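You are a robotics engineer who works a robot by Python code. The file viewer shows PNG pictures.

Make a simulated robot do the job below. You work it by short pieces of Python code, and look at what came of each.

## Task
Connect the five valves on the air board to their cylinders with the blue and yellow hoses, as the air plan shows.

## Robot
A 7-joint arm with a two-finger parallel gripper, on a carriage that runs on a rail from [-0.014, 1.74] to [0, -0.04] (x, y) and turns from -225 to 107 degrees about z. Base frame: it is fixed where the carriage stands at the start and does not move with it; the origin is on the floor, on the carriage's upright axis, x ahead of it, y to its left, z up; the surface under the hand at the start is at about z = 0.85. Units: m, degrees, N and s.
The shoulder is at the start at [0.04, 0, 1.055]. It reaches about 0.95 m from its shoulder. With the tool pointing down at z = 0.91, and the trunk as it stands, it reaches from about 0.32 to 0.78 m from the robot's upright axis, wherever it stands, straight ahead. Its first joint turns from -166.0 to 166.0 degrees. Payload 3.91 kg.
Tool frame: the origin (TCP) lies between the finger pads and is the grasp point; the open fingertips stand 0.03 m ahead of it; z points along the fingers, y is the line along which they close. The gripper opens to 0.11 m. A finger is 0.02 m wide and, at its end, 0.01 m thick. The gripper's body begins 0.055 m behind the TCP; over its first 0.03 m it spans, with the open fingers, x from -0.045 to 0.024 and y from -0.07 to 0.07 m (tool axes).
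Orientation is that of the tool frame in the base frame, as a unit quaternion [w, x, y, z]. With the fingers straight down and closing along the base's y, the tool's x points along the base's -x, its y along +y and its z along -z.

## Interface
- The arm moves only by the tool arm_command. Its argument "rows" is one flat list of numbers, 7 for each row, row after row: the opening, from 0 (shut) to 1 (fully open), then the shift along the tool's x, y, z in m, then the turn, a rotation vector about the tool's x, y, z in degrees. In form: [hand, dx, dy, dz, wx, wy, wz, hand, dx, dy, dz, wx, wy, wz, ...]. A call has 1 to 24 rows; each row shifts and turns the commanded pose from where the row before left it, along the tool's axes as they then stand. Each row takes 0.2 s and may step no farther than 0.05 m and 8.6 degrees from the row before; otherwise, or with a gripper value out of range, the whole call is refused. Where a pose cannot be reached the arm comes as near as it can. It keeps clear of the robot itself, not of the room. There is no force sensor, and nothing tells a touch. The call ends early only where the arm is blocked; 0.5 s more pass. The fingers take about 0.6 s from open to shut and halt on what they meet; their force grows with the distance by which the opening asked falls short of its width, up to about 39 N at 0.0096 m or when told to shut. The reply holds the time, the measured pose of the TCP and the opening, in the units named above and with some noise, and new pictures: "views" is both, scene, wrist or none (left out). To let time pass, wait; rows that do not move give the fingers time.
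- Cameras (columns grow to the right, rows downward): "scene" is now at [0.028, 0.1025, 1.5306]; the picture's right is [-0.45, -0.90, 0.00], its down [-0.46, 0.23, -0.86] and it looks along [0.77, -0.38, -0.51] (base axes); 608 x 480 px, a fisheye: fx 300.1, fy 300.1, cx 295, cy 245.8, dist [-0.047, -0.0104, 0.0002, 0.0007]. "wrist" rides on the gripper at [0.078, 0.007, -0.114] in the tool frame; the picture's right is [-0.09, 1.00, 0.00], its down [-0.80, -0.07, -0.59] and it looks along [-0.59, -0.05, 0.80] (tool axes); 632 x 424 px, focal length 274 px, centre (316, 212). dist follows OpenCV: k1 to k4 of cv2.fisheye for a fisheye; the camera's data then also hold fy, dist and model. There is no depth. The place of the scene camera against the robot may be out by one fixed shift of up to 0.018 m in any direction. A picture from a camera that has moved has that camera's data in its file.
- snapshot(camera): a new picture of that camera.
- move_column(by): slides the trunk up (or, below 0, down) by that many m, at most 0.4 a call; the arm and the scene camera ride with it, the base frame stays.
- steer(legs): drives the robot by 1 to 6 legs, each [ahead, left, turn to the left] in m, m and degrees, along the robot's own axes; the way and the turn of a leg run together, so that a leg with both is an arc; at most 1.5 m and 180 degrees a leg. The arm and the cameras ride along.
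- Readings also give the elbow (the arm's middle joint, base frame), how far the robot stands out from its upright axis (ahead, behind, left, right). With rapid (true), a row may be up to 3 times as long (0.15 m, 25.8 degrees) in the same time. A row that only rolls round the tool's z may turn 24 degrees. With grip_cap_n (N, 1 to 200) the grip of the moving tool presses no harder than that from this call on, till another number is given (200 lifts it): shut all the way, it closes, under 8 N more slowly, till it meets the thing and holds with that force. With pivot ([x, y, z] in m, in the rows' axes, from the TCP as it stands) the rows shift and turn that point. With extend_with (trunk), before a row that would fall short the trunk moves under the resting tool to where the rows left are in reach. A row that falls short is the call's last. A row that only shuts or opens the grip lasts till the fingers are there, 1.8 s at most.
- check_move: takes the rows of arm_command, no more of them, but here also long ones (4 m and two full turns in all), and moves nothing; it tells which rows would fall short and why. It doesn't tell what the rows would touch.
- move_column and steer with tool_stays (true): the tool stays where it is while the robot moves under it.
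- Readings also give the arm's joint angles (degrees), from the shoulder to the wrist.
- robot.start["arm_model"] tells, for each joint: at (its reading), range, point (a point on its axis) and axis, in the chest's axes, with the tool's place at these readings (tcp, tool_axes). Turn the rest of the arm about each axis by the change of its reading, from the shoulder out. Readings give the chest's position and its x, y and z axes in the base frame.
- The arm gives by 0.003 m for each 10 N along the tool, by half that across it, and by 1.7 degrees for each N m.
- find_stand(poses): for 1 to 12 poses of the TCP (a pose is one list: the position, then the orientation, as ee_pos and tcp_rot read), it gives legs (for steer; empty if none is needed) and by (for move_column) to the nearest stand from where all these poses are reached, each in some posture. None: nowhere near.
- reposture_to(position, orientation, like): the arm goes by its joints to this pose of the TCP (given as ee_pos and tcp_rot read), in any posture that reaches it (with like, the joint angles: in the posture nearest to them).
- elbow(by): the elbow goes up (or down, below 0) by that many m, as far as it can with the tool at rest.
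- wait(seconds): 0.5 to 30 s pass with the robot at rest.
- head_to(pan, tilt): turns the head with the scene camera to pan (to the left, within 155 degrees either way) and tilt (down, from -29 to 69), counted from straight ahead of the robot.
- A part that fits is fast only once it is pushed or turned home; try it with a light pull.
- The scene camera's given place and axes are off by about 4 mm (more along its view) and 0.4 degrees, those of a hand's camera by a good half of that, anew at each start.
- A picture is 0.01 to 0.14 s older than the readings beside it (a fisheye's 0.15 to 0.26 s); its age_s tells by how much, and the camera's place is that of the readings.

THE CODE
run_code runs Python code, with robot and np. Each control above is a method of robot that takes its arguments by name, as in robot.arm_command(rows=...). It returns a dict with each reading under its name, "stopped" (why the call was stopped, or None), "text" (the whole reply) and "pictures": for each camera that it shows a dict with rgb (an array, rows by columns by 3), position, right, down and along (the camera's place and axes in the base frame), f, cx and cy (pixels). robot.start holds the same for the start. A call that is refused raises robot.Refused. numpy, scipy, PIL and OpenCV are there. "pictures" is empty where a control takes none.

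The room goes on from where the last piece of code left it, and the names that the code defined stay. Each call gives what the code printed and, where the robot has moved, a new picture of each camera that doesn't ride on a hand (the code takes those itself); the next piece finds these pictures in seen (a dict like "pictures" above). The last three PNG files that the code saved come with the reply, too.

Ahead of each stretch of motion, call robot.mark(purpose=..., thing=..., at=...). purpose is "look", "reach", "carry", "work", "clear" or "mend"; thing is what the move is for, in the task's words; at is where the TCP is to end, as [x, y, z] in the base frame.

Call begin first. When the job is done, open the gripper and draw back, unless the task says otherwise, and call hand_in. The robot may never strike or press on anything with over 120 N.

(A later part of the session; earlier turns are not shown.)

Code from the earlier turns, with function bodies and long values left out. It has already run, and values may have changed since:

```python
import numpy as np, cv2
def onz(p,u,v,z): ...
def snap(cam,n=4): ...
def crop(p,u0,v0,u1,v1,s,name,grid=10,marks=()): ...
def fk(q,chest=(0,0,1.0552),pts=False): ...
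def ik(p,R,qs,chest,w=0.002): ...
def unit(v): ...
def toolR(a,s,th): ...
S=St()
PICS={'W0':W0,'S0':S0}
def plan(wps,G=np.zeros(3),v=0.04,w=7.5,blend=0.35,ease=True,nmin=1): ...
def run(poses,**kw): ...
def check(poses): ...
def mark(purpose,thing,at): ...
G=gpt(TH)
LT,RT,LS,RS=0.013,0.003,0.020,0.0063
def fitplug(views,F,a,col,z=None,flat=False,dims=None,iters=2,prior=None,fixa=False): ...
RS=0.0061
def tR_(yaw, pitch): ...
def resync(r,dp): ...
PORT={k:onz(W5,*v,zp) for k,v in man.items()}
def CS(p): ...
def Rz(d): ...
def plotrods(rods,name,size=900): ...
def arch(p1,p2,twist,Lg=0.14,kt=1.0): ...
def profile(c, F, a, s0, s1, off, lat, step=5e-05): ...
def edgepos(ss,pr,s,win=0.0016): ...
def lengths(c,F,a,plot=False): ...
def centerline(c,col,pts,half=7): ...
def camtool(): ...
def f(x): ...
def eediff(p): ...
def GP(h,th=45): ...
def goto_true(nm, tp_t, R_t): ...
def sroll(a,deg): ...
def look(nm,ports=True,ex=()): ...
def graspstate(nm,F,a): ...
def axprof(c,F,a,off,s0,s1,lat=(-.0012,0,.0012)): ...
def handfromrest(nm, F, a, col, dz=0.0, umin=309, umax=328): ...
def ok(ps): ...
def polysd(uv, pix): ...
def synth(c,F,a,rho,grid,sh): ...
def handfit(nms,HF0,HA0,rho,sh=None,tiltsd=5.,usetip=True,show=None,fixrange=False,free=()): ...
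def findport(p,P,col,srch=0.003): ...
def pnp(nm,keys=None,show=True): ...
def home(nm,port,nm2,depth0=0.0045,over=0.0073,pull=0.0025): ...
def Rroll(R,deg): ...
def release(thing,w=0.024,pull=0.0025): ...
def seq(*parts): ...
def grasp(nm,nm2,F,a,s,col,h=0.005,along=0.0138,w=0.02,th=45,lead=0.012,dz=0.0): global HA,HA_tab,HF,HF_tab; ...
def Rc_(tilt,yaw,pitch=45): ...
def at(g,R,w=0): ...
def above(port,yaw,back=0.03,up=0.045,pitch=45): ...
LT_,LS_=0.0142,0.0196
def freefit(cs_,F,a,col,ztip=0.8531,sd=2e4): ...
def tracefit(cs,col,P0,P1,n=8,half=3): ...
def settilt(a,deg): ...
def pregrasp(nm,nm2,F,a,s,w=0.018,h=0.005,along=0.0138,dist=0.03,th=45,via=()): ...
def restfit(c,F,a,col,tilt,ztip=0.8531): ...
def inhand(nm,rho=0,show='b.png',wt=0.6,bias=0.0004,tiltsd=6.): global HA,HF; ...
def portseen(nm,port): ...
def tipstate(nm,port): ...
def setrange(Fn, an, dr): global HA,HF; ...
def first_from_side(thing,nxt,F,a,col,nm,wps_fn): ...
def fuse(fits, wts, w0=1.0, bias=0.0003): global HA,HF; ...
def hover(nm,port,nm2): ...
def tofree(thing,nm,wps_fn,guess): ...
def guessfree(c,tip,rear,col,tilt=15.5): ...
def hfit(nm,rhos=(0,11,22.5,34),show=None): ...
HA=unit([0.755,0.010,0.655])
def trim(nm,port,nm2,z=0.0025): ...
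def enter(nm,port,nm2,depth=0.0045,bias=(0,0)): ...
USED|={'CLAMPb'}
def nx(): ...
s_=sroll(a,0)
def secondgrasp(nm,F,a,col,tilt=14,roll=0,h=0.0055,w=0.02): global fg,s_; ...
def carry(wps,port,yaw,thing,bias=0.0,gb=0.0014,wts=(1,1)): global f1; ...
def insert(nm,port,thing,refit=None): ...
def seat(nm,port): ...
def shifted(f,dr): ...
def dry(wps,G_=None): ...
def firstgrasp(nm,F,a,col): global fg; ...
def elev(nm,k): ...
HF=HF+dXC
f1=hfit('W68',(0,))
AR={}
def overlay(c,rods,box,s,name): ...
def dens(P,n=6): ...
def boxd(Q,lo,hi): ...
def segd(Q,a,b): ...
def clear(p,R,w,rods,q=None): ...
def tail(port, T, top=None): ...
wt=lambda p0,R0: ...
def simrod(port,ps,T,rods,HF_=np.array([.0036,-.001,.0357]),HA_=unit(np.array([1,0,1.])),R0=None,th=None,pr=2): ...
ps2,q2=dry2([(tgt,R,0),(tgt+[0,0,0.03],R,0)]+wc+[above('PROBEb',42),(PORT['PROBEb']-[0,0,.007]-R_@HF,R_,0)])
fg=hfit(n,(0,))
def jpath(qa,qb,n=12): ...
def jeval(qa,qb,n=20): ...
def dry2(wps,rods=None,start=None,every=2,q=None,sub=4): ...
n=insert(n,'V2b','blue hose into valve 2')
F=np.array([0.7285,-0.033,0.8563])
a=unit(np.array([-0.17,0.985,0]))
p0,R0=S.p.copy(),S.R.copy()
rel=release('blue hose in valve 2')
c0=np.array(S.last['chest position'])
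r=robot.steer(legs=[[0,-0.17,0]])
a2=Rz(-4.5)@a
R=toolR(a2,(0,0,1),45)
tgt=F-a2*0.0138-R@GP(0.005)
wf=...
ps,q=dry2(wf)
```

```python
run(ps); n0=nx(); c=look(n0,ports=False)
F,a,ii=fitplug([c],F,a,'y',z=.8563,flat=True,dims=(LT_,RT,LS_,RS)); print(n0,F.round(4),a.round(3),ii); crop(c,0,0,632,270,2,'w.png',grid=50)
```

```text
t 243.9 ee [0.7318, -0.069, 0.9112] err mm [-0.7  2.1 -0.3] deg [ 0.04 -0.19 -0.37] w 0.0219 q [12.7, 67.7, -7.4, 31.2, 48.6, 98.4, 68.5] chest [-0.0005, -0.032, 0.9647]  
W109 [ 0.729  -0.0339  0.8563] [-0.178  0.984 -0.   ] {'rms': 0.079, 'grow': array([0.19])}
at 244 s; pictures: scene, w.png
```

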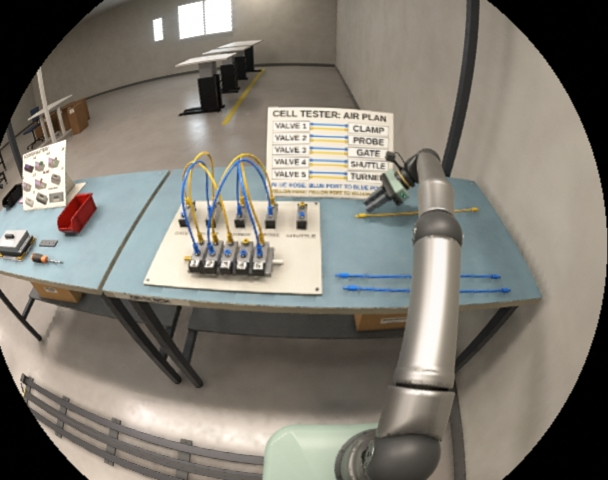

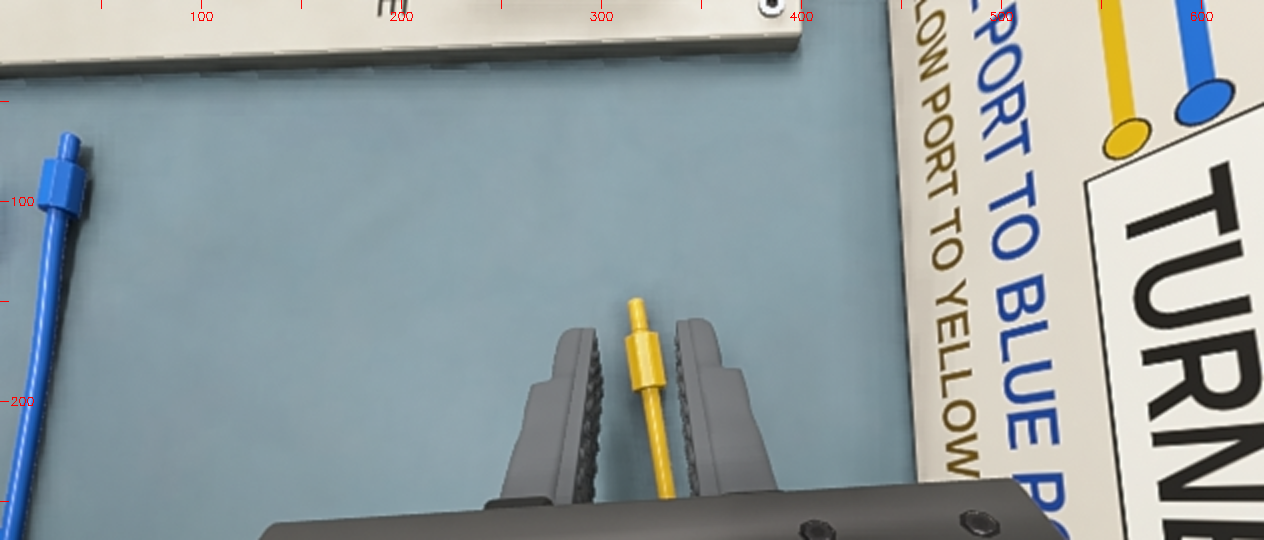

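```python
a2=Rz(-3.5)@a; F2=F-a*0.0138+a2*0.0138; R=toolR(a2,(0,0,1),45); tgt=F2-a2*0.0138-R@GP(0.005)
wc=[at((0.695,0.01,0.95),Rc_(58,-62)),at((0.675,0.07,0.985),Rc_(25,-22)),at((0.675,0.115,0.98),Rc_(6,5))]
R_=tR_(12,45)
ps2,q2=dry2([(tgt,R,0),(tgt+[0,0,0.03],R,0)]+wc+[above('SHUTTLEy',12),(PORT['SHUTTLEy']-[0,0,.007]-R_@HF,R_,0)]); assert ok(ps2) and q2[5]>10
n=firstgrasp(n0,F2,a2,'y')
n=carry([(S.p+[0,0,0.03],S.R,0)]+wc,'SHUTTLEy',12,'yellow hose to the SHUTTLE cylinder',bias=-0.0005,gb=0)
```

```text
1 [ 0.729 -0.055  0.913] [10. 64. -8. 37. 47. 95. 64.] 0.0 [(253, 'A2y', 'fing'), (258, 'A2b', 'fing')]
3 [ 0.71  -0.028  0.942] [  2.  47. -12.  62.  42.  76.  55.] 0.0 [(226, 'A2y', 'fing'), (232, 'A2b', 'fing')]
5 [ 0.692 -0.001  0.965] [ -6.  36. -15.  77.  36.  58.  51.] 0.0 [(182, 'A2b', 'cam'), (189, 'A2y', 'cam')]
7 [0.678 0.024 0.981] [-13.  29. -17.  86.  29.  45.  46.] 0.0 [(146, 'A2b', 'cam'), (147, 'A5y', 'cam')]
9 [0.668 0.044 0.99 ] [-19.  25. -17.  93.  22.  34.  40.] 0.0 [(116, 'A5y', 'cam'), (124, 'A5b', 'cam')]
11 [0.659 0.064 0.997] [-23.  22. -18.  99.  14.  23.  35.] 0.0 [(97, 'A5y', 'cam'), (103, 'A5b', 'cam')]
13 [0.654 0.083 0.999] [-25.  20. -16. 103.   8.  15.  27.] 0.0 [(94, 'A5b', 'cam'), (94, 'A5y', 'cam')]
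15 [0.653 0.103 0.995] [-22.  20. -10. 104.   3.  11.  16.] 0.0 [(81, 'A5y', 'body'), (85, 'A2b', 'body')]
17 [0.667 0.128 0.984] [-19.  23.  -5. 101.  -2.  11.   5.] 0.0 [(50, 'A2b', 'body'), (66, 'A5y', 'body')]
19 [0.694 0.135 0.924] [-18.  31.  -4.  98.  -2.   5.   6.] 0.0 [(27, 'A2b', 'body'), (50, 'A2y', 'body')]
Traceback (most recent call last):
  File "code124", line 4, in <module>
    ps2,q2=dry2([(tgt,R,0),(tgt+[0,0,0.03],R,0)]+wc+[above('SHUTTLEy',12),(PORT['SHUTTLEy']-[0,0,.007]-R_@HF,R_,0)]); assert ok(ps2) and q2[5]>10
                                                                                                                             ^^^^^^^^^^^^^^^^^^^^
AssertionError
at 244 s; pictures: scene
```

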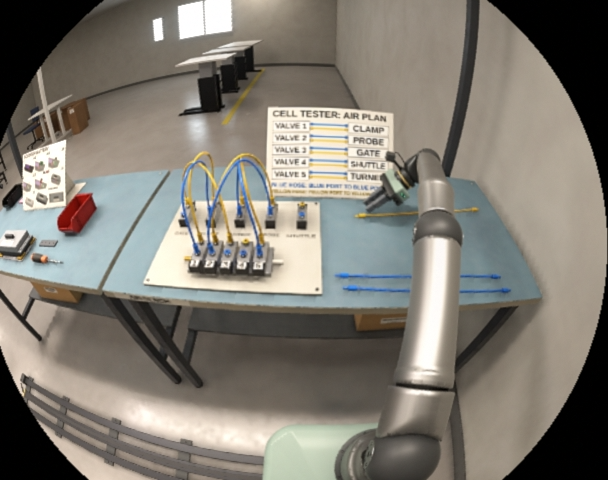

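```python
wc=[at((0.695,0.01,0.95),Rc_(58,-62)),at((0.675,0.065,0.985),Rc_(25,-18)),at((0.675,0.105,0.98),Rc_(6,14))]
R_=tR_(25,45)
ps2,q2=dry2([(tgt,R,0),(tgt+[0,0,0.03],R,0)]+wc+[above('SHUTTLEy',25),(PORT['SHUTTLEy']-[0,0,.007]-R_@HF,R_,0)],every=4); assert ok(ps2) and q2[5]>6
n=firstgrasp(n0,F2,a2,'y')
n=carry([(S.p+[0,0,0.03],S.R,0)]+wc,'SHUTTLEy',25,'yellow hose to the SHUTTLE cylinder',bias=-0.0005,gb=0)
```

```text
3 [ 0.71  -0.027  0.942] [  2.  47. -12.  62.  42.  75.  55.] 0.0 [(225, 'A2y', 'fing'), (231, 'A2b', 'fing')]
7 [0.677 0.022 0.981] [-13.  29. -16.  87.  29.  44.  45.] 0.0 [(149, 'A2b', 'cam'), (149, 'A5y', 'cam')]
11 [0.659 0.057 0.996] [-19.  21. -14. 100.  19.  22.  28.] 0.0 [(109, 'A5y', 'cam'), (114, 'A5b', 'cam')]
15 [0.653 0.087 0.996] [ -5.  19.   5. 105.  15.  10.  -2.] 0.0 [(102, 'A5y', 'body'), (106, 'A2b', 'body')]
19 [0.687 0.126 0.944] [  4.  30.  20.  99.   8.   9. -24.] 0.0 [(49, 'A2b', 'body'), (69, 'A2y', 'fing')]
20 [0.695 0.13  0.924] [  3.  33.  19.  98.   8.   7. -24.] 0.0 [(40, 'A2b', 'body'), (66, 'A2y', 'fing')]
t 245.6 ee [0.7318, -0.0599, 0.8786] err mm [-1.8  1.6  0.3] deg [-0.06 -0.16 -0.16] w 0.0108 q [12.1, 70.7, -6.9, 30.5, 48.0, 97.6, 66.2] chest [-0.0006, -0.032, 0.9647]  
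h 4.9  along 14.0  lateral 0.8  axis [0.707 0.004 0.708] corner z 0.8514
in hand [ 3.98 -1.18 35.63] [ 0.706 -0.019  0.708] {'rms': 0.091, 'grow': array([0.04])}
rho 0 [1.23] ['W110'] x [-0.85  0.03 -0.12  1.7   0.38] rms 1.23 tip range -1.26 F [ 4.4  -1.27 34.9 ] [ 0.727 -0.012  0.687]
19
t 249.9 ee [0.6657, 0.1184, 0.9906] err mm [-2.   0.5 -0.3] deg [ 0.36  0.04 -0.22] w 0.0108 q [6.2, 23.8, 20.8, 100.6, 11.9, 13.5, -25.5] chest [-0.0007, -0.032, 0.965]  
W111 pnp [-0.06  0.09  0.15 -0.01  0.01 -0.01] {'SHUTTLEb': 0.09, 'SHUTTLEy': 0.09} dropped 
rho 11 [3.78] ['W111'] x [-3.98 -0.27  0.47 -1.96  1.12] rms 3.78 tip range -3.53 F [ 5.56 -0.56 31.97] [ 0.681 -0.     0.732]
fused [ 4.86 -0.92 33.7 ] [ 0.705 -0.006  0.71 ] dr -2.10
tip - port (mm) [-31.96 -11.62  46.52] axis [ 0.005  0.005 -1.   ]
W111 elbow [0.2263, -0.042, 1.2974]
at 250 s; pictures: scene, w.png, a.png
```

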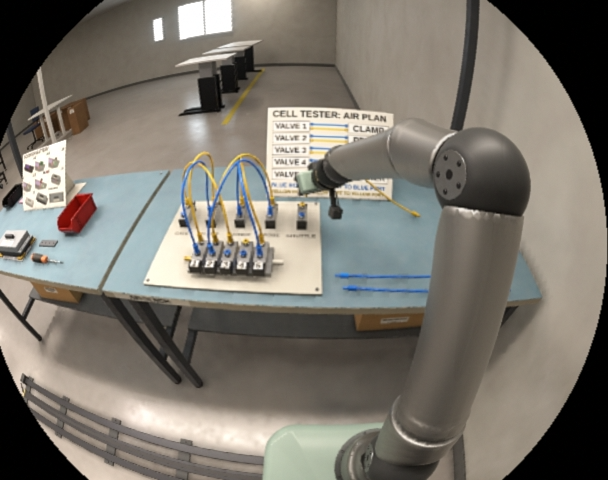

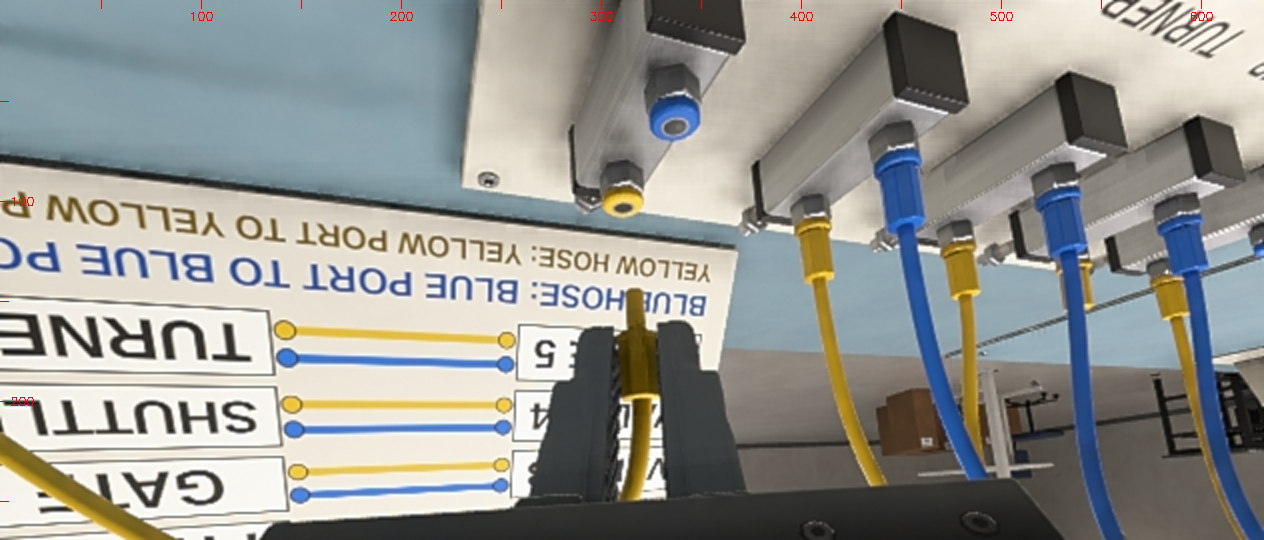

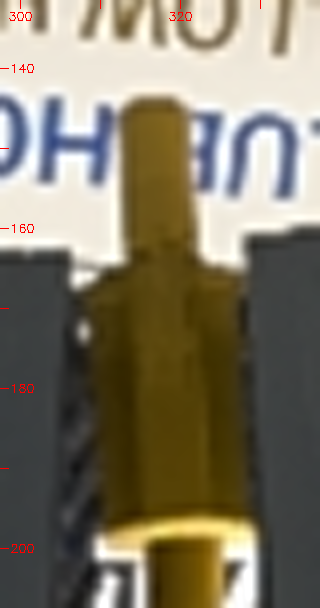

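```python
fuse([shifted(fg,0.0008),shifted(f1,0.003)],[1,1],bias=-0.0001); HA=unit(np.array([0.72,-0.005,0.694])*0+HA*0.5+fg[1]*0.5); tipstate(n,'SHUTTLEy')
n=insert(n,'SHUTTLEy','yellow hose into the SHUTTLE cylinder'); print(n,USED)
```

```text
fused [ 4.08 -0.99 35.18] [ 0.705 -0.006  0.71 ] dr -0.43
tip - port (mm) [-30.68 -11.14  46.03] axis [-0.009 -0.005 -1.   ]
tip - port (mm) [-30.68 -11.14  46.03] axis [-0.009 -0.005 -1.   ]
t 251.2 ee [0.6979, 0.1303, 0.9509] err mm [-0.2  1.5  0.8] deg [ 0.21  0.19 -0.08] w 0.0108 q [3.1, 31.0, 18.6, 96.3, 10.3, 9.9, -24.9] chest [-0.0005, -0.032, 0.965]  
W112 pnp [ 1.02 -0.8  -0.17  0.03  0.07  0.01] {'SHUTTLEb': 0.12, 'SHUTTLEy': 0.27} dropped 
tip - port (mm) [1.25 0.47 5.16] axis [-0.001 -0.004 -1.   ]
tip - port (mm) [1.25 0.47 5.16] axis [-0.001 -0.004 -1.   ]
t 251.9 ee [0.6969, 0.1292, 0.9468] err mm [ 0.1  0.8 -0.7] deg [ 0.21  0.19 -0.08] w 0.0108 q [3.5, 31.1, 18.9, 96.7, 10.4, 9.5, -25.1] chest [-0.0003, -0.0331, 0.9657]  
W113 pnp [ 0.27 -0.1   0.06 -0.01  0.04 -0.01] {'SHUTTLEb': 0.19, 'SHUTTLEy': 0.25} dropped 
tip - port (mm) [ 0.84 -0.39  2.89] axis [-0.    -0.004 -1.   ]
tip - port (mm) [ 0.84 -0.39  2.89] axis [-0.    -0.004 -1.   ]
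tip - port (mm) [ 0.84 -0.39  2.89] axis [-0.    -0.004 -1.   ]
t 252.8 ee [0.6959, 0.1293, 0.9424] err mm [-0.1  0.5  2.3] deg [ 0.22  0.09 -0.33] w 0.0108 q [3.8, 31.5, 19.4, 97.4, 10.3, 8.3, -25.4] chest [-0.0004, -0.033, 0.9658]  
W114 pnp [-0.38 -0.58 -0.16  0.03 -0.01 -0.01] {'SHUTTLEb': 0.05} dropped 
tip - port (mm) [-1.07 -0.8  -2.54] axis [ 0.003 -0.003 -1.   ]
t 254.7 ee [0.6945, 0.1291, 0.9303] err mm [-1.5  0.3 -3.3] deg [ 0.18  0.08 -0.23] w 0.0108 q [4.0, 32.3, 19.6, 97.9, 10.2, 7.0, -25.6] chest [0.0, -0.0329, 0.9654]  
W115 pnp [-0.24 -0.12 -0.    0.   -0.01 -0.  ] {'SHUTTLEb': 0.02} dropped 
tip - port (mm) [ -0.63  -0.47 -13.68] axis [ 0.002 -0.003 -1.   ]
seat vs in-hand estimate: range +0.68 mm [-0.67  0.11  0.43]
last W115 tab->true 0.23
W115 {'V1b', 'V3y', 'CLAMPb', 'CLAMPy', 'PROBEb', 'V5b', 'GATEy', 'V1y', 'PROBEy', 'TURNERy', 'TURNERb', 'V2y', 'V2b', 'V5y', 'SHUTTLEy'}
at 255 s; pictures: scene, b.png, a.png
```

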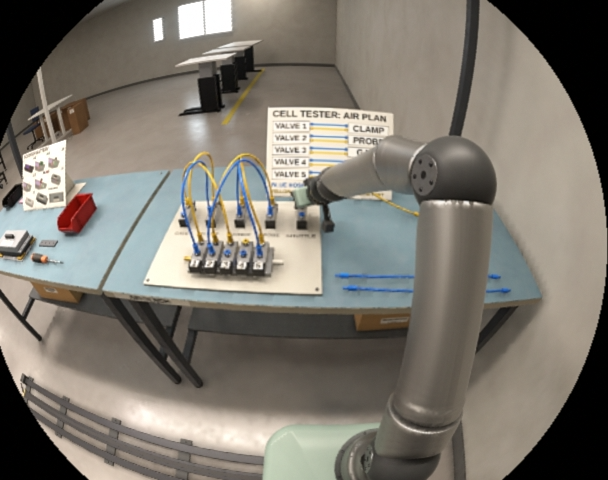

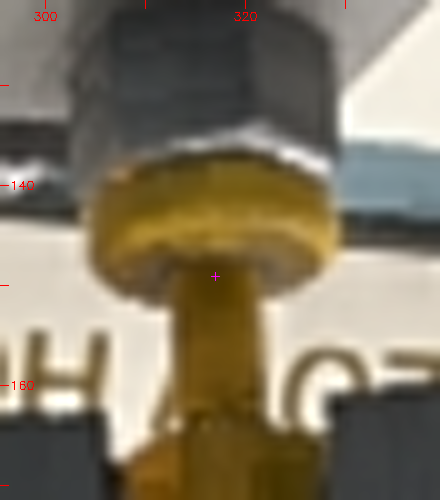

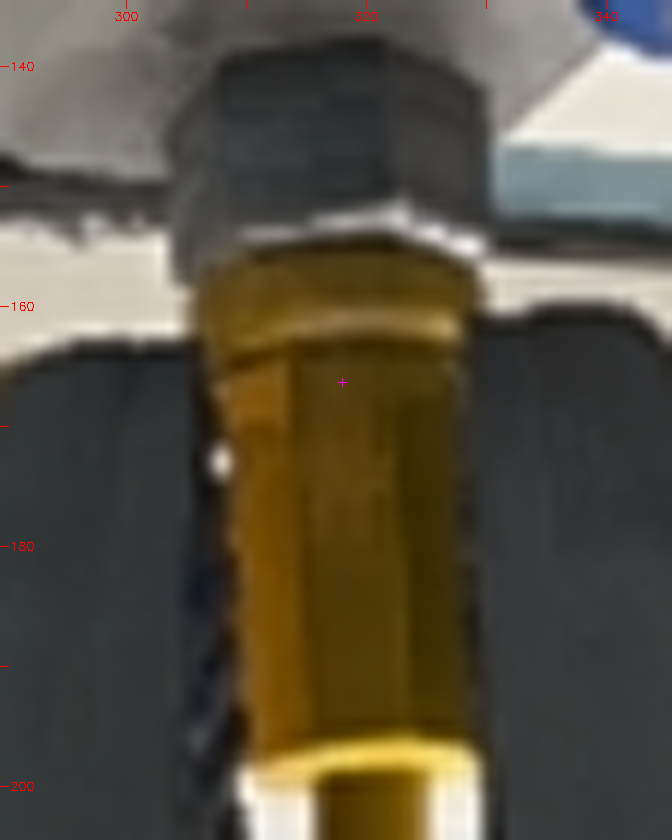

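```python
c=snap('scene',4); PICS['S115']=c; crop(c,360,180,440,240,10,'a.png'); cs=CS(c)
T=onz(cs,420,215.5,.856); print(T,np.linalg.norm((T-PORT['SHUTTLEy'])[:2]))
TL=tail('SHUTTLEy',T); az=np.degrees(np.arctan2(*(PORT['SHUTTLEy']-T)[1::-1])); print(az)
p0,R0=S.p.copy(),S.R.copy()
wt=lambda p0,R0:[(p0+[-0.04,-0.02,0.04],tR_(25,42),0.024),(np.array([.64,-.005,1.0]),tR_(48,12),0.024),(np.array([.685,-.11,1.005]),tR_(80,-14),0.024),(np.array([T[0]-0.01,T[1]+0.062,0.975]),tR_(az,-26),0.022)]
ps,q=dry2(wt(p0,R0),dict(AR,TL=TL[2:]),every=1); check(ps)
```

```text
[ 0.74859753 -0.24852967  0.856     ] 0.38864967931625155
94.83504609241224
0 [0.681 0.121 0.948] [  4.  29.  19.  99.  10.  10. -25.] 0.0 [(15, 'TL', 'body'), (55, 'A2b', 'body')]
1 [0.658 0.099 0.973] [  7.  25.  20. 100.  10.  19. -27.] 0.0 [(40, 'TL', 'body'), (85, 'A2b', 'body')]
2 [0.651 0.073 0.982] [ 10.  25.  21.  96.   8.  30. -32.] 0.0 [(44, 'TL', 'body'), (110, 'A2b', 'body')]
3 [0.647 0.049 0.988] [ 12.  26.  20.  91.   6.  41. -36.] 0.0 [(46, 'TL', 'body'), (133, 'A2b', 'body')]
4 [0.644 0.024 0.994] [ 13.  28.  20.  86.   3.  51. -40.] 0.0 [(50, 'TL', 'body'), (155, 'A2b', 'body')]
5 [0.645 0.    0.998] [ 13.  30.  19.  80.  -1.  60. -44.] 0.0 [(52, 'TL', 'body'), (176, 'A2b', 'body')]
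6 [ 0.649 -0.023  1.001] [ 12.  33.  18.  74.  -5.  68. -49.] 0.0 [(51, 'TL', 'fing'), (196, 'A2b', 'body')]
7 [ 0.657 -0.044  1.002] [ 12.  36.  18.  69.  -9.  74. -55.] 0.0 [(43, 'TL', 'fing'), (215, 'A2b', 'body')]
8 [ 0.666 -0.065  1.003] [ 11.  39.  17.  63. -14.  79. -61.] 0.0 [(36, 'TL', 'fing'), (234, 'A2b', 'body')]
9 [ 0.675 -0.086  1.004] [ 10.  42.  16.  58. -18.  83. -68.] 0.0 [(30, 'TL', 'fing'), (254, 'A2b', 'body')]
10 [ 0.687 -0.109  1.002] [  9.  45.  15.  53. -23.  85. -75.] 0.0 [(27, 'TL', 'fing'), (276, 'A2b', 'body')]
11 [ 0.704 -0.137  0.994] [  9.  48.  13.  48. -28.  86. -83.] 0.0 [(29, 'TL', 'fing'), (286, 'A5b', 'fore')]
12 [ 0.727 -0.17   0.982] [  9.  53.  12.  43. -33.  84. -90.] 0.0 [(38, 'TL', 'fing'), (290, 'A5b', 'fore')]
13 [ 0.739 -0.187  0.975] [  9.  55.  11.  40. -35.  83. -94.] 0.0 [(43, 'TL', 'fing'), (292, 'A5b', 'fore')]
14 every row is in reach
at 255 s; pictures: scene, a.png
```

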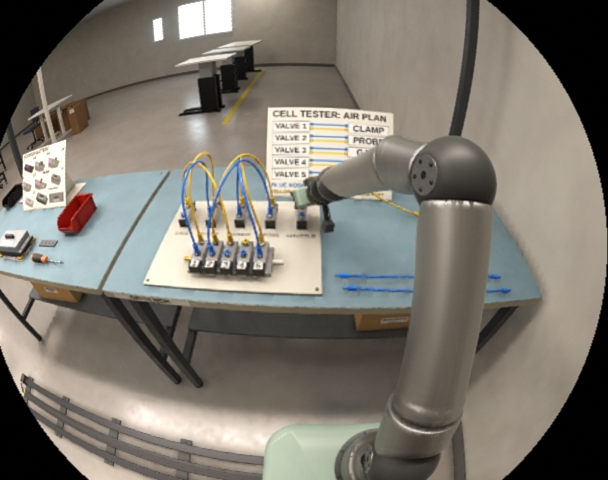

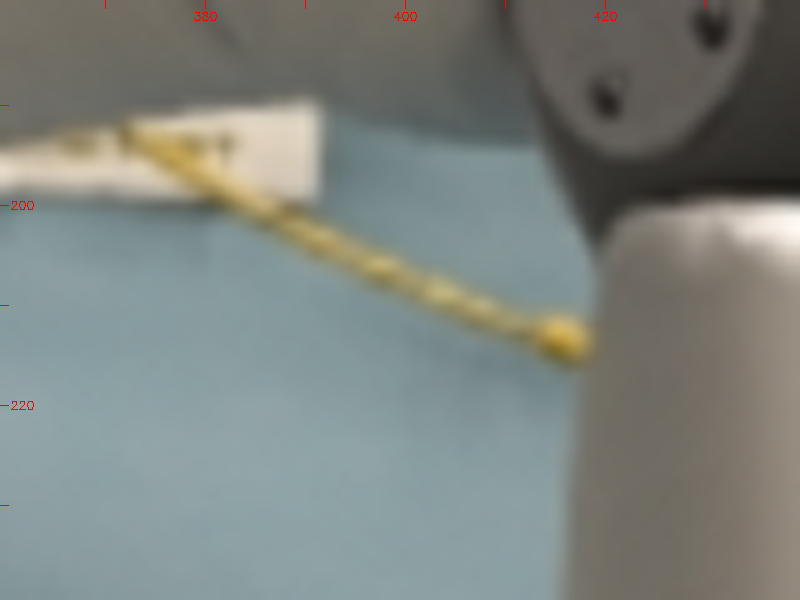

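```python
T=T+[0,-0.008,0]
n0=nx(); c=tofree('yellow hose for valve 4',n0,wt,T+[0,0.04,0.03]); print(n0)
```

```text
16
t 255.2 ee [0.6941, 0.1291, 0.931] err mm [-1.9  0.3 -0.1] deg [ 0.22  0.09 -0.33] w 0.0236 q [3.9, 32.3, 19.5, 98.1, 10.2, 7.0, -25.5] chest [-0.0003, -0.033, 0.9658]  
t 258.6 ee [0.7365, -0.1936, 0.9756] err mm [-2.1  0.9  0.6] deg [-0.11  0.11 -0.37] w 0.0228 q [10.0, 54.9, 11.3, 40.7, -35.3, 82.4, -94.2] chest [-0.0003, -0.033, 0.9657]  
W116
at 259 s; pictures: scene, w.png, a.png
```

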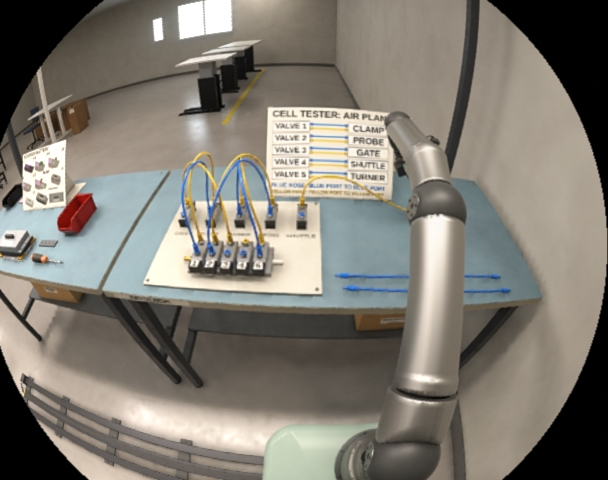

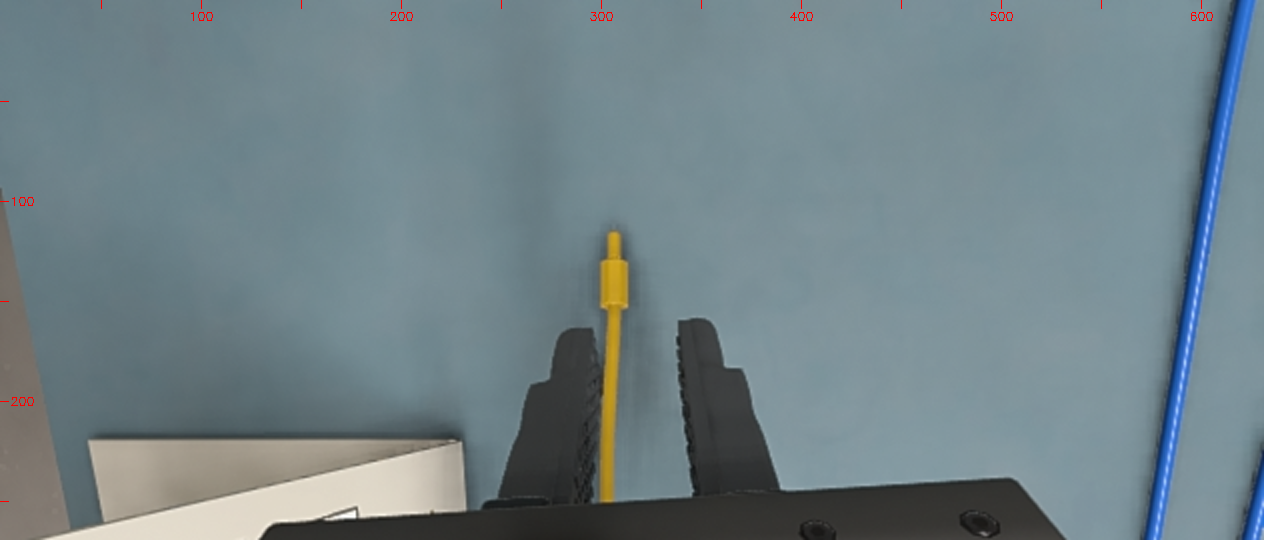

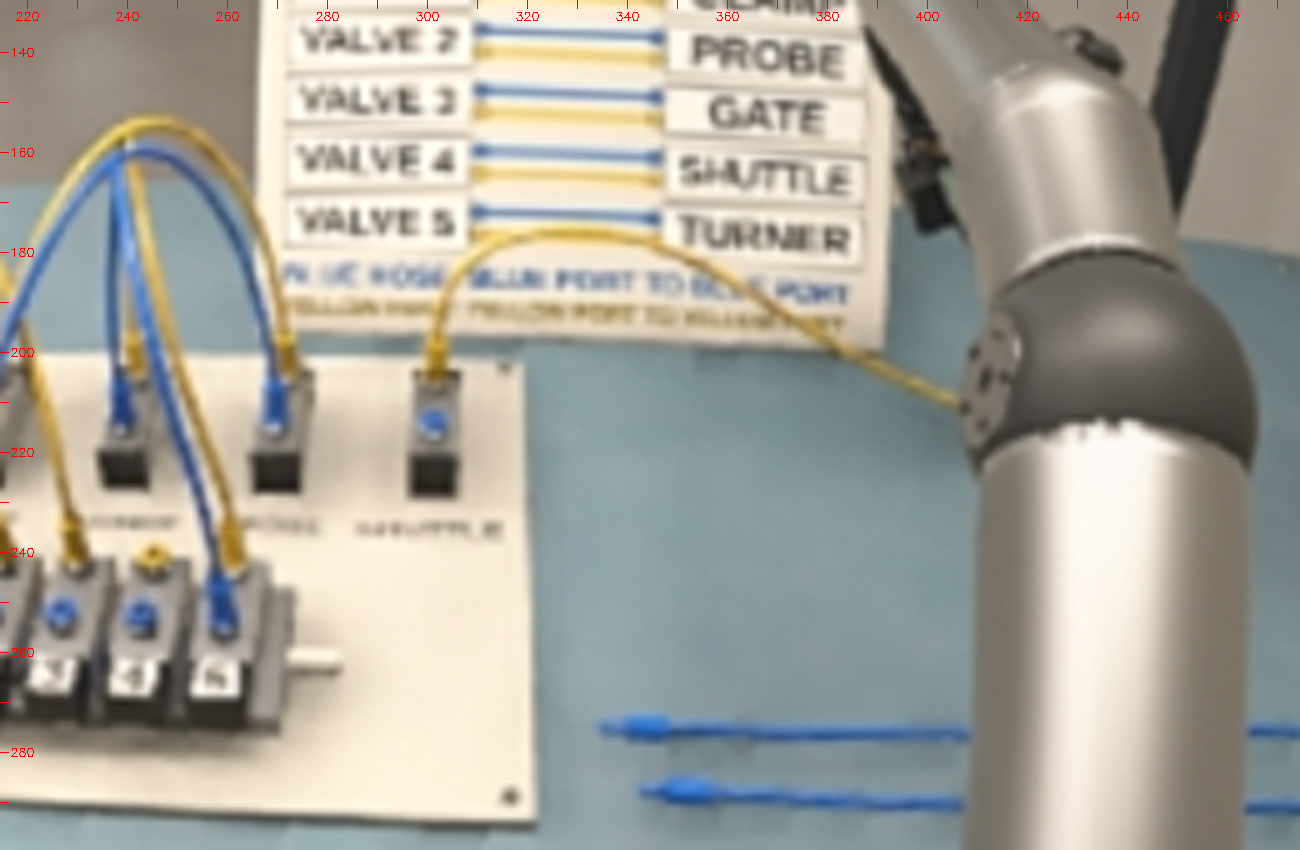

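```python
F,a=guessfree(c,(306.5,116),(306.7,154),'y',14)
overlay(CS(PICS['S116']),AR.values(),(160,135,320,285),6,'b.png')
Rg=toolR(a,sroll(a,0),45); pg=F-a*0.0138-Rg@GP(0.0055)
_,qg=dry2([(pg,Rg,0.02)],every=9)
YW=-8
wc2=[at((0.70,-0.17,0.99),tR_(85,-12)),at((0.61,-0.05,1.09),tR_(58,15)),at((0.52,0.08,1.14),tR_(25,35)),at((0.47,0.21,1.125),tR_(0,45)),at((0.478,0.28,1.035),tR_(YW,45))]
R_=tR_(YW,45)
ps,q=dry2([(pg+sroll(a,0)*0.03,Rg,0)]+wc2+[above('V4y',YW),(PORT['V4y']-R_@HF,R_,0)],start=(pg,Rg,0),q=qg)
rs=simrod('SHUTTLEy',ps,T,AR)
plotrods([(P,(200,200,200)) for P in rs[::2]]+[(P,(0,80,255) if k[-1]=='b' else (230,190,0)) for k,P in AR.items()]+[(rs[-1],(255,0,0))],'a.png')
```

```text
[ 0.7515 -0.2419  0.8565] [ 0.011 -0.97  -0.242] {'rms': 0.066, 'grow': array([0.12])}
3 [ 0.751 -0.22   0.884] [  9.  63.   7.  40. -39.  76. -87.] 0.0 [(288, 'A5b', 'fore'), (291, 'A2y', 'wrist')]
1 [ 0.736 -0.211  0.943] [ 11.  58.  10.  40. -34.  82. -90.] 0.0 [(303, 'A5b', 'fore'), (307, 'A5y', 'fore')]
3 [ 0.701 -0.171  1.01 ] [ 14.  49.  15.  45. -24.  88. -87.] 0.0 [(327, 'A5b', 'fore'), (331, 'A5y', 'fore')]
5 [ 0.66  -0.124  1.058] [ 18.  38.  19.  56. -13.  86. -76.] 0.0 [(311, 'A5y', 'body'), (314, 'A2b', 'body')]
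7 [ 0.619 -0.078  1.097] [ 21.  27.  21.  69.  -1.  80. -65.] 0.0 [(272, 'A5b', 'body'), (273, 'A5y', 'body')]
9 [ 0.577 -0.026  1.125] [ 23.  15.  23.  83.  10.  69. -54.] 0.0 [(232, 'A5b', 'body'), (239, 'A5y', 'body')]
11 [0.535 0.028 1.144] [ 22.   2.  23.  97.  16.  57. -40.] 0.0 [(195, 'A5b', 'fing'), (197, 'A5y', 'fing')]
13 [0.495 0.092 1.153] [ 20.  -8.  29. 107.  14.  45. -18.] 0.0 [(140, 'A5b', 'fing'), (152, 'A5y', 'fing')]
15 [0.463 0.17  1.144] [ 29. -15.  52. 112.  -2.  37.  20.] 0.0 [(84, 'A5b', 'fing'), (110, 'A5y', 'fing')]
17 [0.451 0.24  1.102] [ 53. -24.  82. 112.  -6.  35.  43.] 0.0 [(44, 'A5b', 'fing'), (81, 'A5y', 'fing')]
19 [0.469 0.283 1.032] [ 70. -34.  99. 110.   1.  31.  49.] 0.0 [(18, 'A5b', 'fing'), (43, 'A2b', 'fing')]
21 [0.514 0.279 0.958] [ 84. -39. 112. 110.   6.  21.  47.] 0.0 [(-7, 'A2b', 'body'), (3, 'A5b', 'body')]
22 [0.523 0.278 0.939] [ 88. -41. 115. 110.   7.  19.  47.] 0.0 [(-10, 'A2b', 'body'), (-7, 'A5b', 'body')]
1 tip [ 0.737 -0.242  0.908] chord 0.38 top 1.045 grip (17, 'body') [(88, 'A2y', [0.001, -0.088, 0.0]), (99, 'A2b', [0.047, -0.088, 0.0])]
3 tip [ 0.7   -0.193  0.969] chord 0.34 top 1.096 grip (21, 'body') [(88, 'A2y', [0.001, -0.088, 0.0]), (99, 'A2b', [0.047, -0.088, 0.0])]
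5 tip [ 0.658 -0.138  1.013] chord 0.30 top 1.133 grip (28, 'body') [(87, 'A2y', [0.001, -0.087, 0.008]), (99, 'A2b', [0.047, -0.086, 0.008])]
7 tip [ 0.619 -0.083  1.051] chord 0.27 top 1.162 grip (37, 'body') [(85, 'A2y', [0.002, -0.085, 0.012]), (97, 'A2b', [0.048, -0.084, 0.012])]
9 tip [ 0.58  -0.025  1.079] chord 0.26 top 1.183 grip (40, 'fing') [(84, 'A2y', [0.005, -0.082, 0.016]), (96, 'A2b', [0.05, -0.081, 0.016])]
11 tip [0.544 0.032 1.098] chord 0.27 top 1.198 grip (42, 'fing') [(84, 'A2y', [0.003, -0.082, 0.016]), (96, 'A2b', [0.048, -0.081, 0.016])]
13 tip [0.511 0.096 1.109] chord 0.28 top 1.206 grip (44, 'fing') [(85, 'A2y', [-0.001, -0.083, 0.016]), (95, 'A2b', [0.045, -0.081, 0.02])]
15 tip [0.484 0.171 1.102] chord 0.29 top 1.198 grip (45, 'fing') [(83, 'A2y', [-0.008, -0.081, 0.019]), (86, 'A5y', [0.02, -0.078, 0.03])]
17 tip [0.473 0.238 1.061] chord 0.30 top 1.168 grip (44, 'fing') [(42, 'A5b', [-0.039, -0.007, 0.016]), (60, 'A5y', [0.005, -0.05, 0.032])]
19 tip [0.491 0.278 0.991] chord 0.27 top 1.130 grip (41, 'fing') [(20, 'A5b', [-0.006, 0.0, 0.019]), (30, 'A5y', [-0.004, -0.02, 0.023])]
21 tip [0.535 0.275 0.918] chord 0.23 top 1.107 grip (33, 'body') [(2, 'A5y', [-0.002, 0.0, 0.001]), (22, 'A5b', [0.003, -0.014, -0.016])]
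22 tip [0.545 0.273 0.898] chord 0.22 top 1.101 grip (29, 'body') [(5, 'A5y', [0.005, -0.001, -0.002]), (33, 'A5b', [0.007, -0.022, -0.023])]
at 259 s; pictures: b.png, a.png
```

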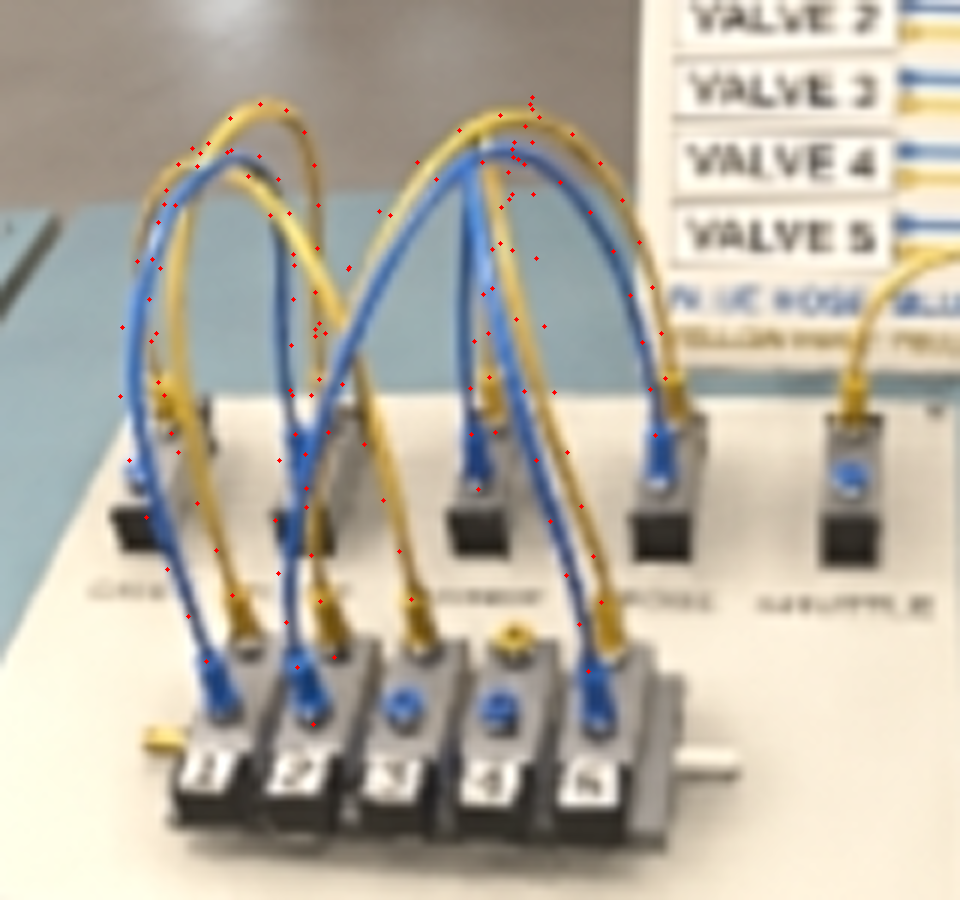

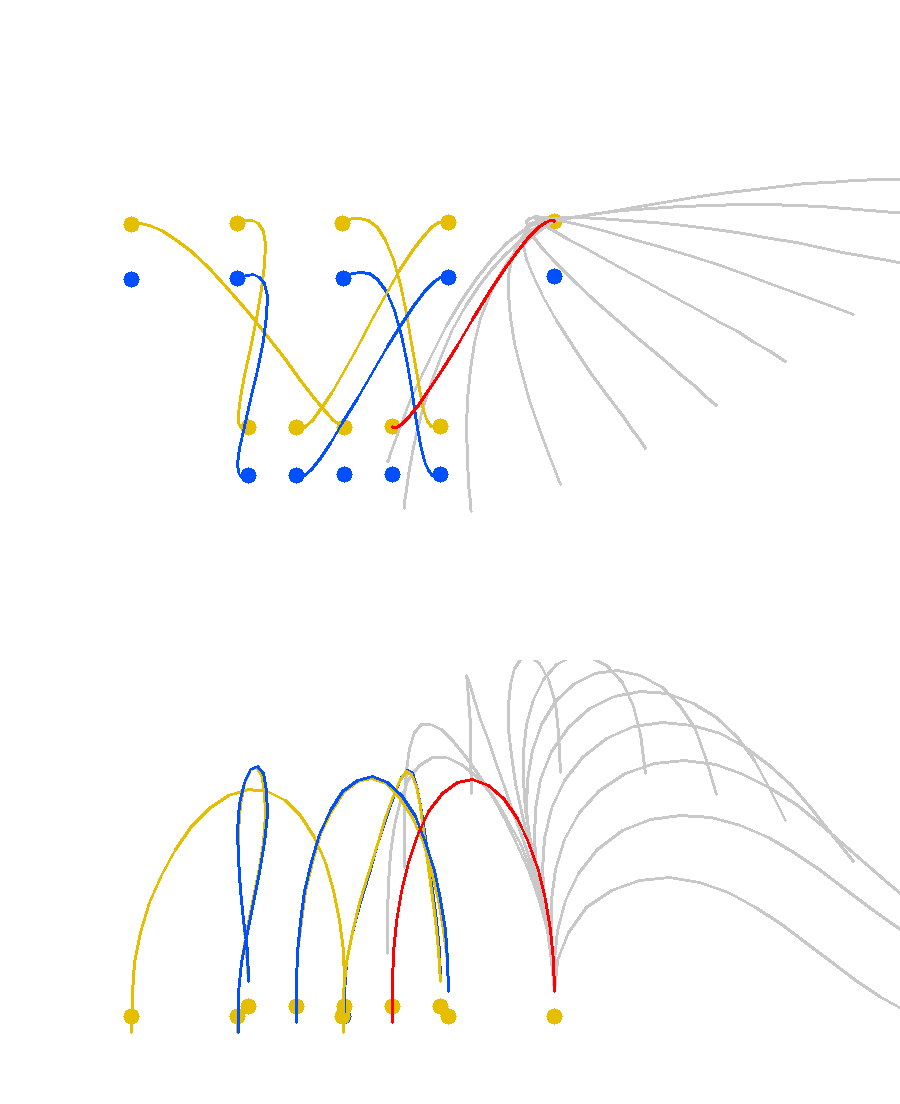

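```python
wc2=[at((0.705,-0.17,0.97),tR_(85,-10)),at((0.63,-0.05,1.04),tR_(55,22)),at((0.545,0.08,1.075),tR_(20,44)),at((0.478,0.205,1.08),tR_(-2,50)),at((0.478,0.284,1.025),tR_(YW,46))]
ps,q=dry2([(pg+sroll(a,0)*0.03,Rg,0)]+wc2+[above('V4y',YW),(PORT['V4y']-R_@HF,R_,0)],start=(pg,Rg,0),q=qg)
rs=simrod('SHUTTLEy',ps,T,AR)
```

```text
1 [ 0.736 -0.208  0.941] [ 11.  58.  10.  40. -33.  82. -90.] 0.0 [(305, 'A5b', 'fore'), (309, 'A5y', 'fore')]
3 [ 0.702 -0.167  0.995] [ 15.  49.  17.  46. -22.  86. -86.] 0.0 [(332, 'A5b', 'fore'), (336, 'A5y', 'fore')]
5 [ 0.671 -0.127  1.024] [ 20.  40.  21.  59. -11.  81. -75.] 0.0 [(310, 'A2b', 'body'), (316, 'A5y', 'body')]
7 [ 0.64  -0.087  1.047] [ 24.  31.  24.  72.   1.  72. -67.] 0.0 [(277, 'A5y', 'body'), (281, 'A5b', 'body')]
9 [ 0.605 -0.041  1.065] [ 28.  20.  26.  88.  13.  59. -59.] 0.0 [(235, 'A5b', 'body'), (235, 'A5y', 'body')]
11 [0.568 0.01  1.077] [ 28.   8.  27. 104.  23.  43. -51.] 0.0 [(185, 'A5b', 'body'), (192, 'A5y', 'body')]
13 [0.529 0.068 1.087] [ 24.  -3.  31. 116.  25.  27. -33.] 0.0 [(141, 'A5b', 'body'), (149, 'A5y', 'fing')]
15 [0.487 0.142 1.091] [ 41. -15.  59. 122.   6.  20.   9.] 0.0 [(81, 'A5b', 'fing'), (92, 'A5y', 'fing')]
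17 [0.456 0.221 1.081] [ 55. -32.  78. 118.  11.  26.  28.] 0.0 [(30, 'A5b', 'fing'), (69, 'A5y', 'fing')]
19 [0.465 0.285 1.029] [ 68. -41.  93. 110.  17.  32.  36.] 0.0 [(22, 'A5b', 'fing'), (42, 'A2b', 'fing')]
21 [0.514 0.279 0.958] [ 82. -44. 106. 110.  22.  23.  33.] 0.0 [(-7, 'A2b', 'body'), (3, 'A5b', 'body')]
22 [0.523 0.278 0.939] [ 85. -45. 109. 110.  23.  20.  32.] 0.0 [(-10, 'A2b', 'body'), (-7, 'A5b', 'body')]
1 tip [ 0.736 -0.238  0.905] chord 0.38 top 1.046 grip (17, 'body') [(88, 'A2y', [0.001, -0.088, 0.0]), (99, 'A2b', [0.047, -0.088, 0.0])]
3 tip [ 0.702 -0.187  0.952] chord 0.33 top 1.092 grip (20, 'body') [(88, 'A2y', [0.001, -0.088, 0.0]), (99, 'A2b', [0.047, -0.088, 0.0])]
5 tip [ 0.671 -0.138  0.979] chord 0.29 top 1.121 grip (25, 'body') [(88, 'A2y', [0.001, -0.088, 0.004]), (99, 'A2b', [0.046, -0.087, 0.004])]
7 tip [ 0.642 -0.089  1.001] chord 0.25 top 1.142 grip (31, 'body') [(86, 'A2y', [0.003, -0.085, 0.012]), (98, 'A2b', [0.048, -0.085, 0.008])]
9 tip [ 0.612 -0.037  1.02 ] chord 0.23 top 1.159 grip (37, 'fing') [(84, 'A2y', [0.005, -0.082, 0.016]), (97, 'A2b', [0.049, -0.082, 0.012])]
11 tip [0.58  0.016 1.033] chord 0.21 top 1.170 grip (38, 'fing') [(82, 'A2y', [0.008, -0.079, 0.019]), (96, 'A2b', [0.052, -0.079, 0.015])]
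13 tip [0.548 0.074 1.045] chord 0.22 top 1.177 grip (40, 'fing') [(82, 'A2y', [0.006, -0.079, 0.019]), (95, 'A2b', [0.052, -0.078, 0.019])]
15 tip [0.511 0.144 1.051] chord 0.24 top 1.175 grip (42, 'fing') [(82, 'A2y', [0.002, -0.078, 0.023]), (92, 'A2b', [0.045, -0.074, 0.031])]
17 tip [0.481 0.218 1.042] chord 0.27 top 1.161 grip (43, 'fing') [(38, 'A5b', [-0.027, -0.025, 0.008]), (66, 'A5y', [0.006, -0.052, 0.04])]
19 tip [0.488 0.281 0.988] chord 0.28 top 1.127 grip (41, 'fing') [(19, 'A5b', [-0.006, -0.0, 0.018]), (29, 'A5y', [-0.005, -0.02, 0.02])]
21 tip [0.535 0.275 0.918] chord 0.23 top 1.107 grip (33, 'body') [(2, 'A5y', [-0.002, 0.0, 0.001]), (21, 'A5b', [0.003, -0.014, -0.016])]
22 tip [0.545 0.273 0.898] chord 0.22 top 1.101 grip (29, 'body') [(5, 'A5y', [0.005, -0.001, -0.002]), (33, 'A5b', [0.007, -0.022, -0.023])]
at 259 s; pictures: none, as the robot has not moved
```

```python
wc2=[at((0.705,-0.17,0.975),tR_(85,-10)),at((0.63,-0.05,1.045),tR_(55,22)),at((0.54,0.08,1.085),tR_(20,42)),at((0.47,0.21,1.09),tR_(-2,48)),at((0.476,0.287,1.028),tR_(YW,46))]
n=secondgrasp(n0,F,a,'y',tilt=14)
assert 0.0095<S.last['width']<0.0135
n=carry([(S.p+s_*0.03,S.R,0)]+wc2,'V4y',YW,'yellow hose to valve 4')
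```

```text
t 259.6 ee [0.751, -0.2217, 0.9139] err mm [-2.5 -0.6 -1.4] deg [-0.09  0.15  0.15] w 0.0217 q [9.3, 61.9, 7.6, 37.6, -38.3, 79.2, -90.0] chest [-0.0005, -0.033, 0.9658]  
[ 0.7507 -0.2425  0.8565] [ 0.01  -0.97  -0.242] {'rms': 0.064, 'grow': array([-0.02])}
t 260.9 ee [0.7531, -0.2204, 0.8855] err mm [-1.2 -0.4 -0.3] deg [ 0.1   0.01 -0.19] w 0.0109 q [9.0, 63.8, 7.1, 38.5, -38.4, 77.3, -87.7] chest [-0.0004, -0.033, 0.9657]  
h 4.3  along 14.9  lateral 1.6  axis [ 0.708 -0.006  0.706] corner z 0.8559
in hand [ 5.09 -0.9  37.25] [0.708 0.017 0.706] {'rms': 0.134, 'grow': array([-0.36])}
rho 11 [0.89] ['W118'] x [ 1.18 -0.08  0.19  3.8   0.39] rms 0.89 tip range +0.25 F [ 4.49 -0.75 38.28] [0.753 0.023 0.658]
21
t 266.4 ee [0.4956, 0.2817, 0.9997] err mm [ 2.9  0.2 -1.3] deg [-0.06  0.1  -0.22] w 0.0109 q [-3.3, 23.7, 53.9, 109.3, -75.8, 58.3, 104.8] chest [-0.0009, -0.0324, 0.9639]  
W119 pnp [-0.51 -0.96 -0.73  0.04  0.04 -0.03] {'V3b': 0.1, 'V4b': 0.18, 'V4y': 0.13, 'SHUTTLEb': 0.1} dropped 
rho 11 [3.54] ['W119'] x [-0.99  0.41 -0.02  2.68 -0.31] rms 3.54 tip range -1.65 F [ 5.9  -0.88 36.55] [0.74  0.012 0.672]
fused [ 5.34 -0.8  37.21] [0.746 0.018 0.665] dr -0.91
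tip - port (mm) [-29.95   5.41  43.15] axis [-0.056  0.025 -0.998]
W119 elbow [0.2123, 0.0102, 1.3041]
at 267 s; pictures: scene, w.png, a.png
```

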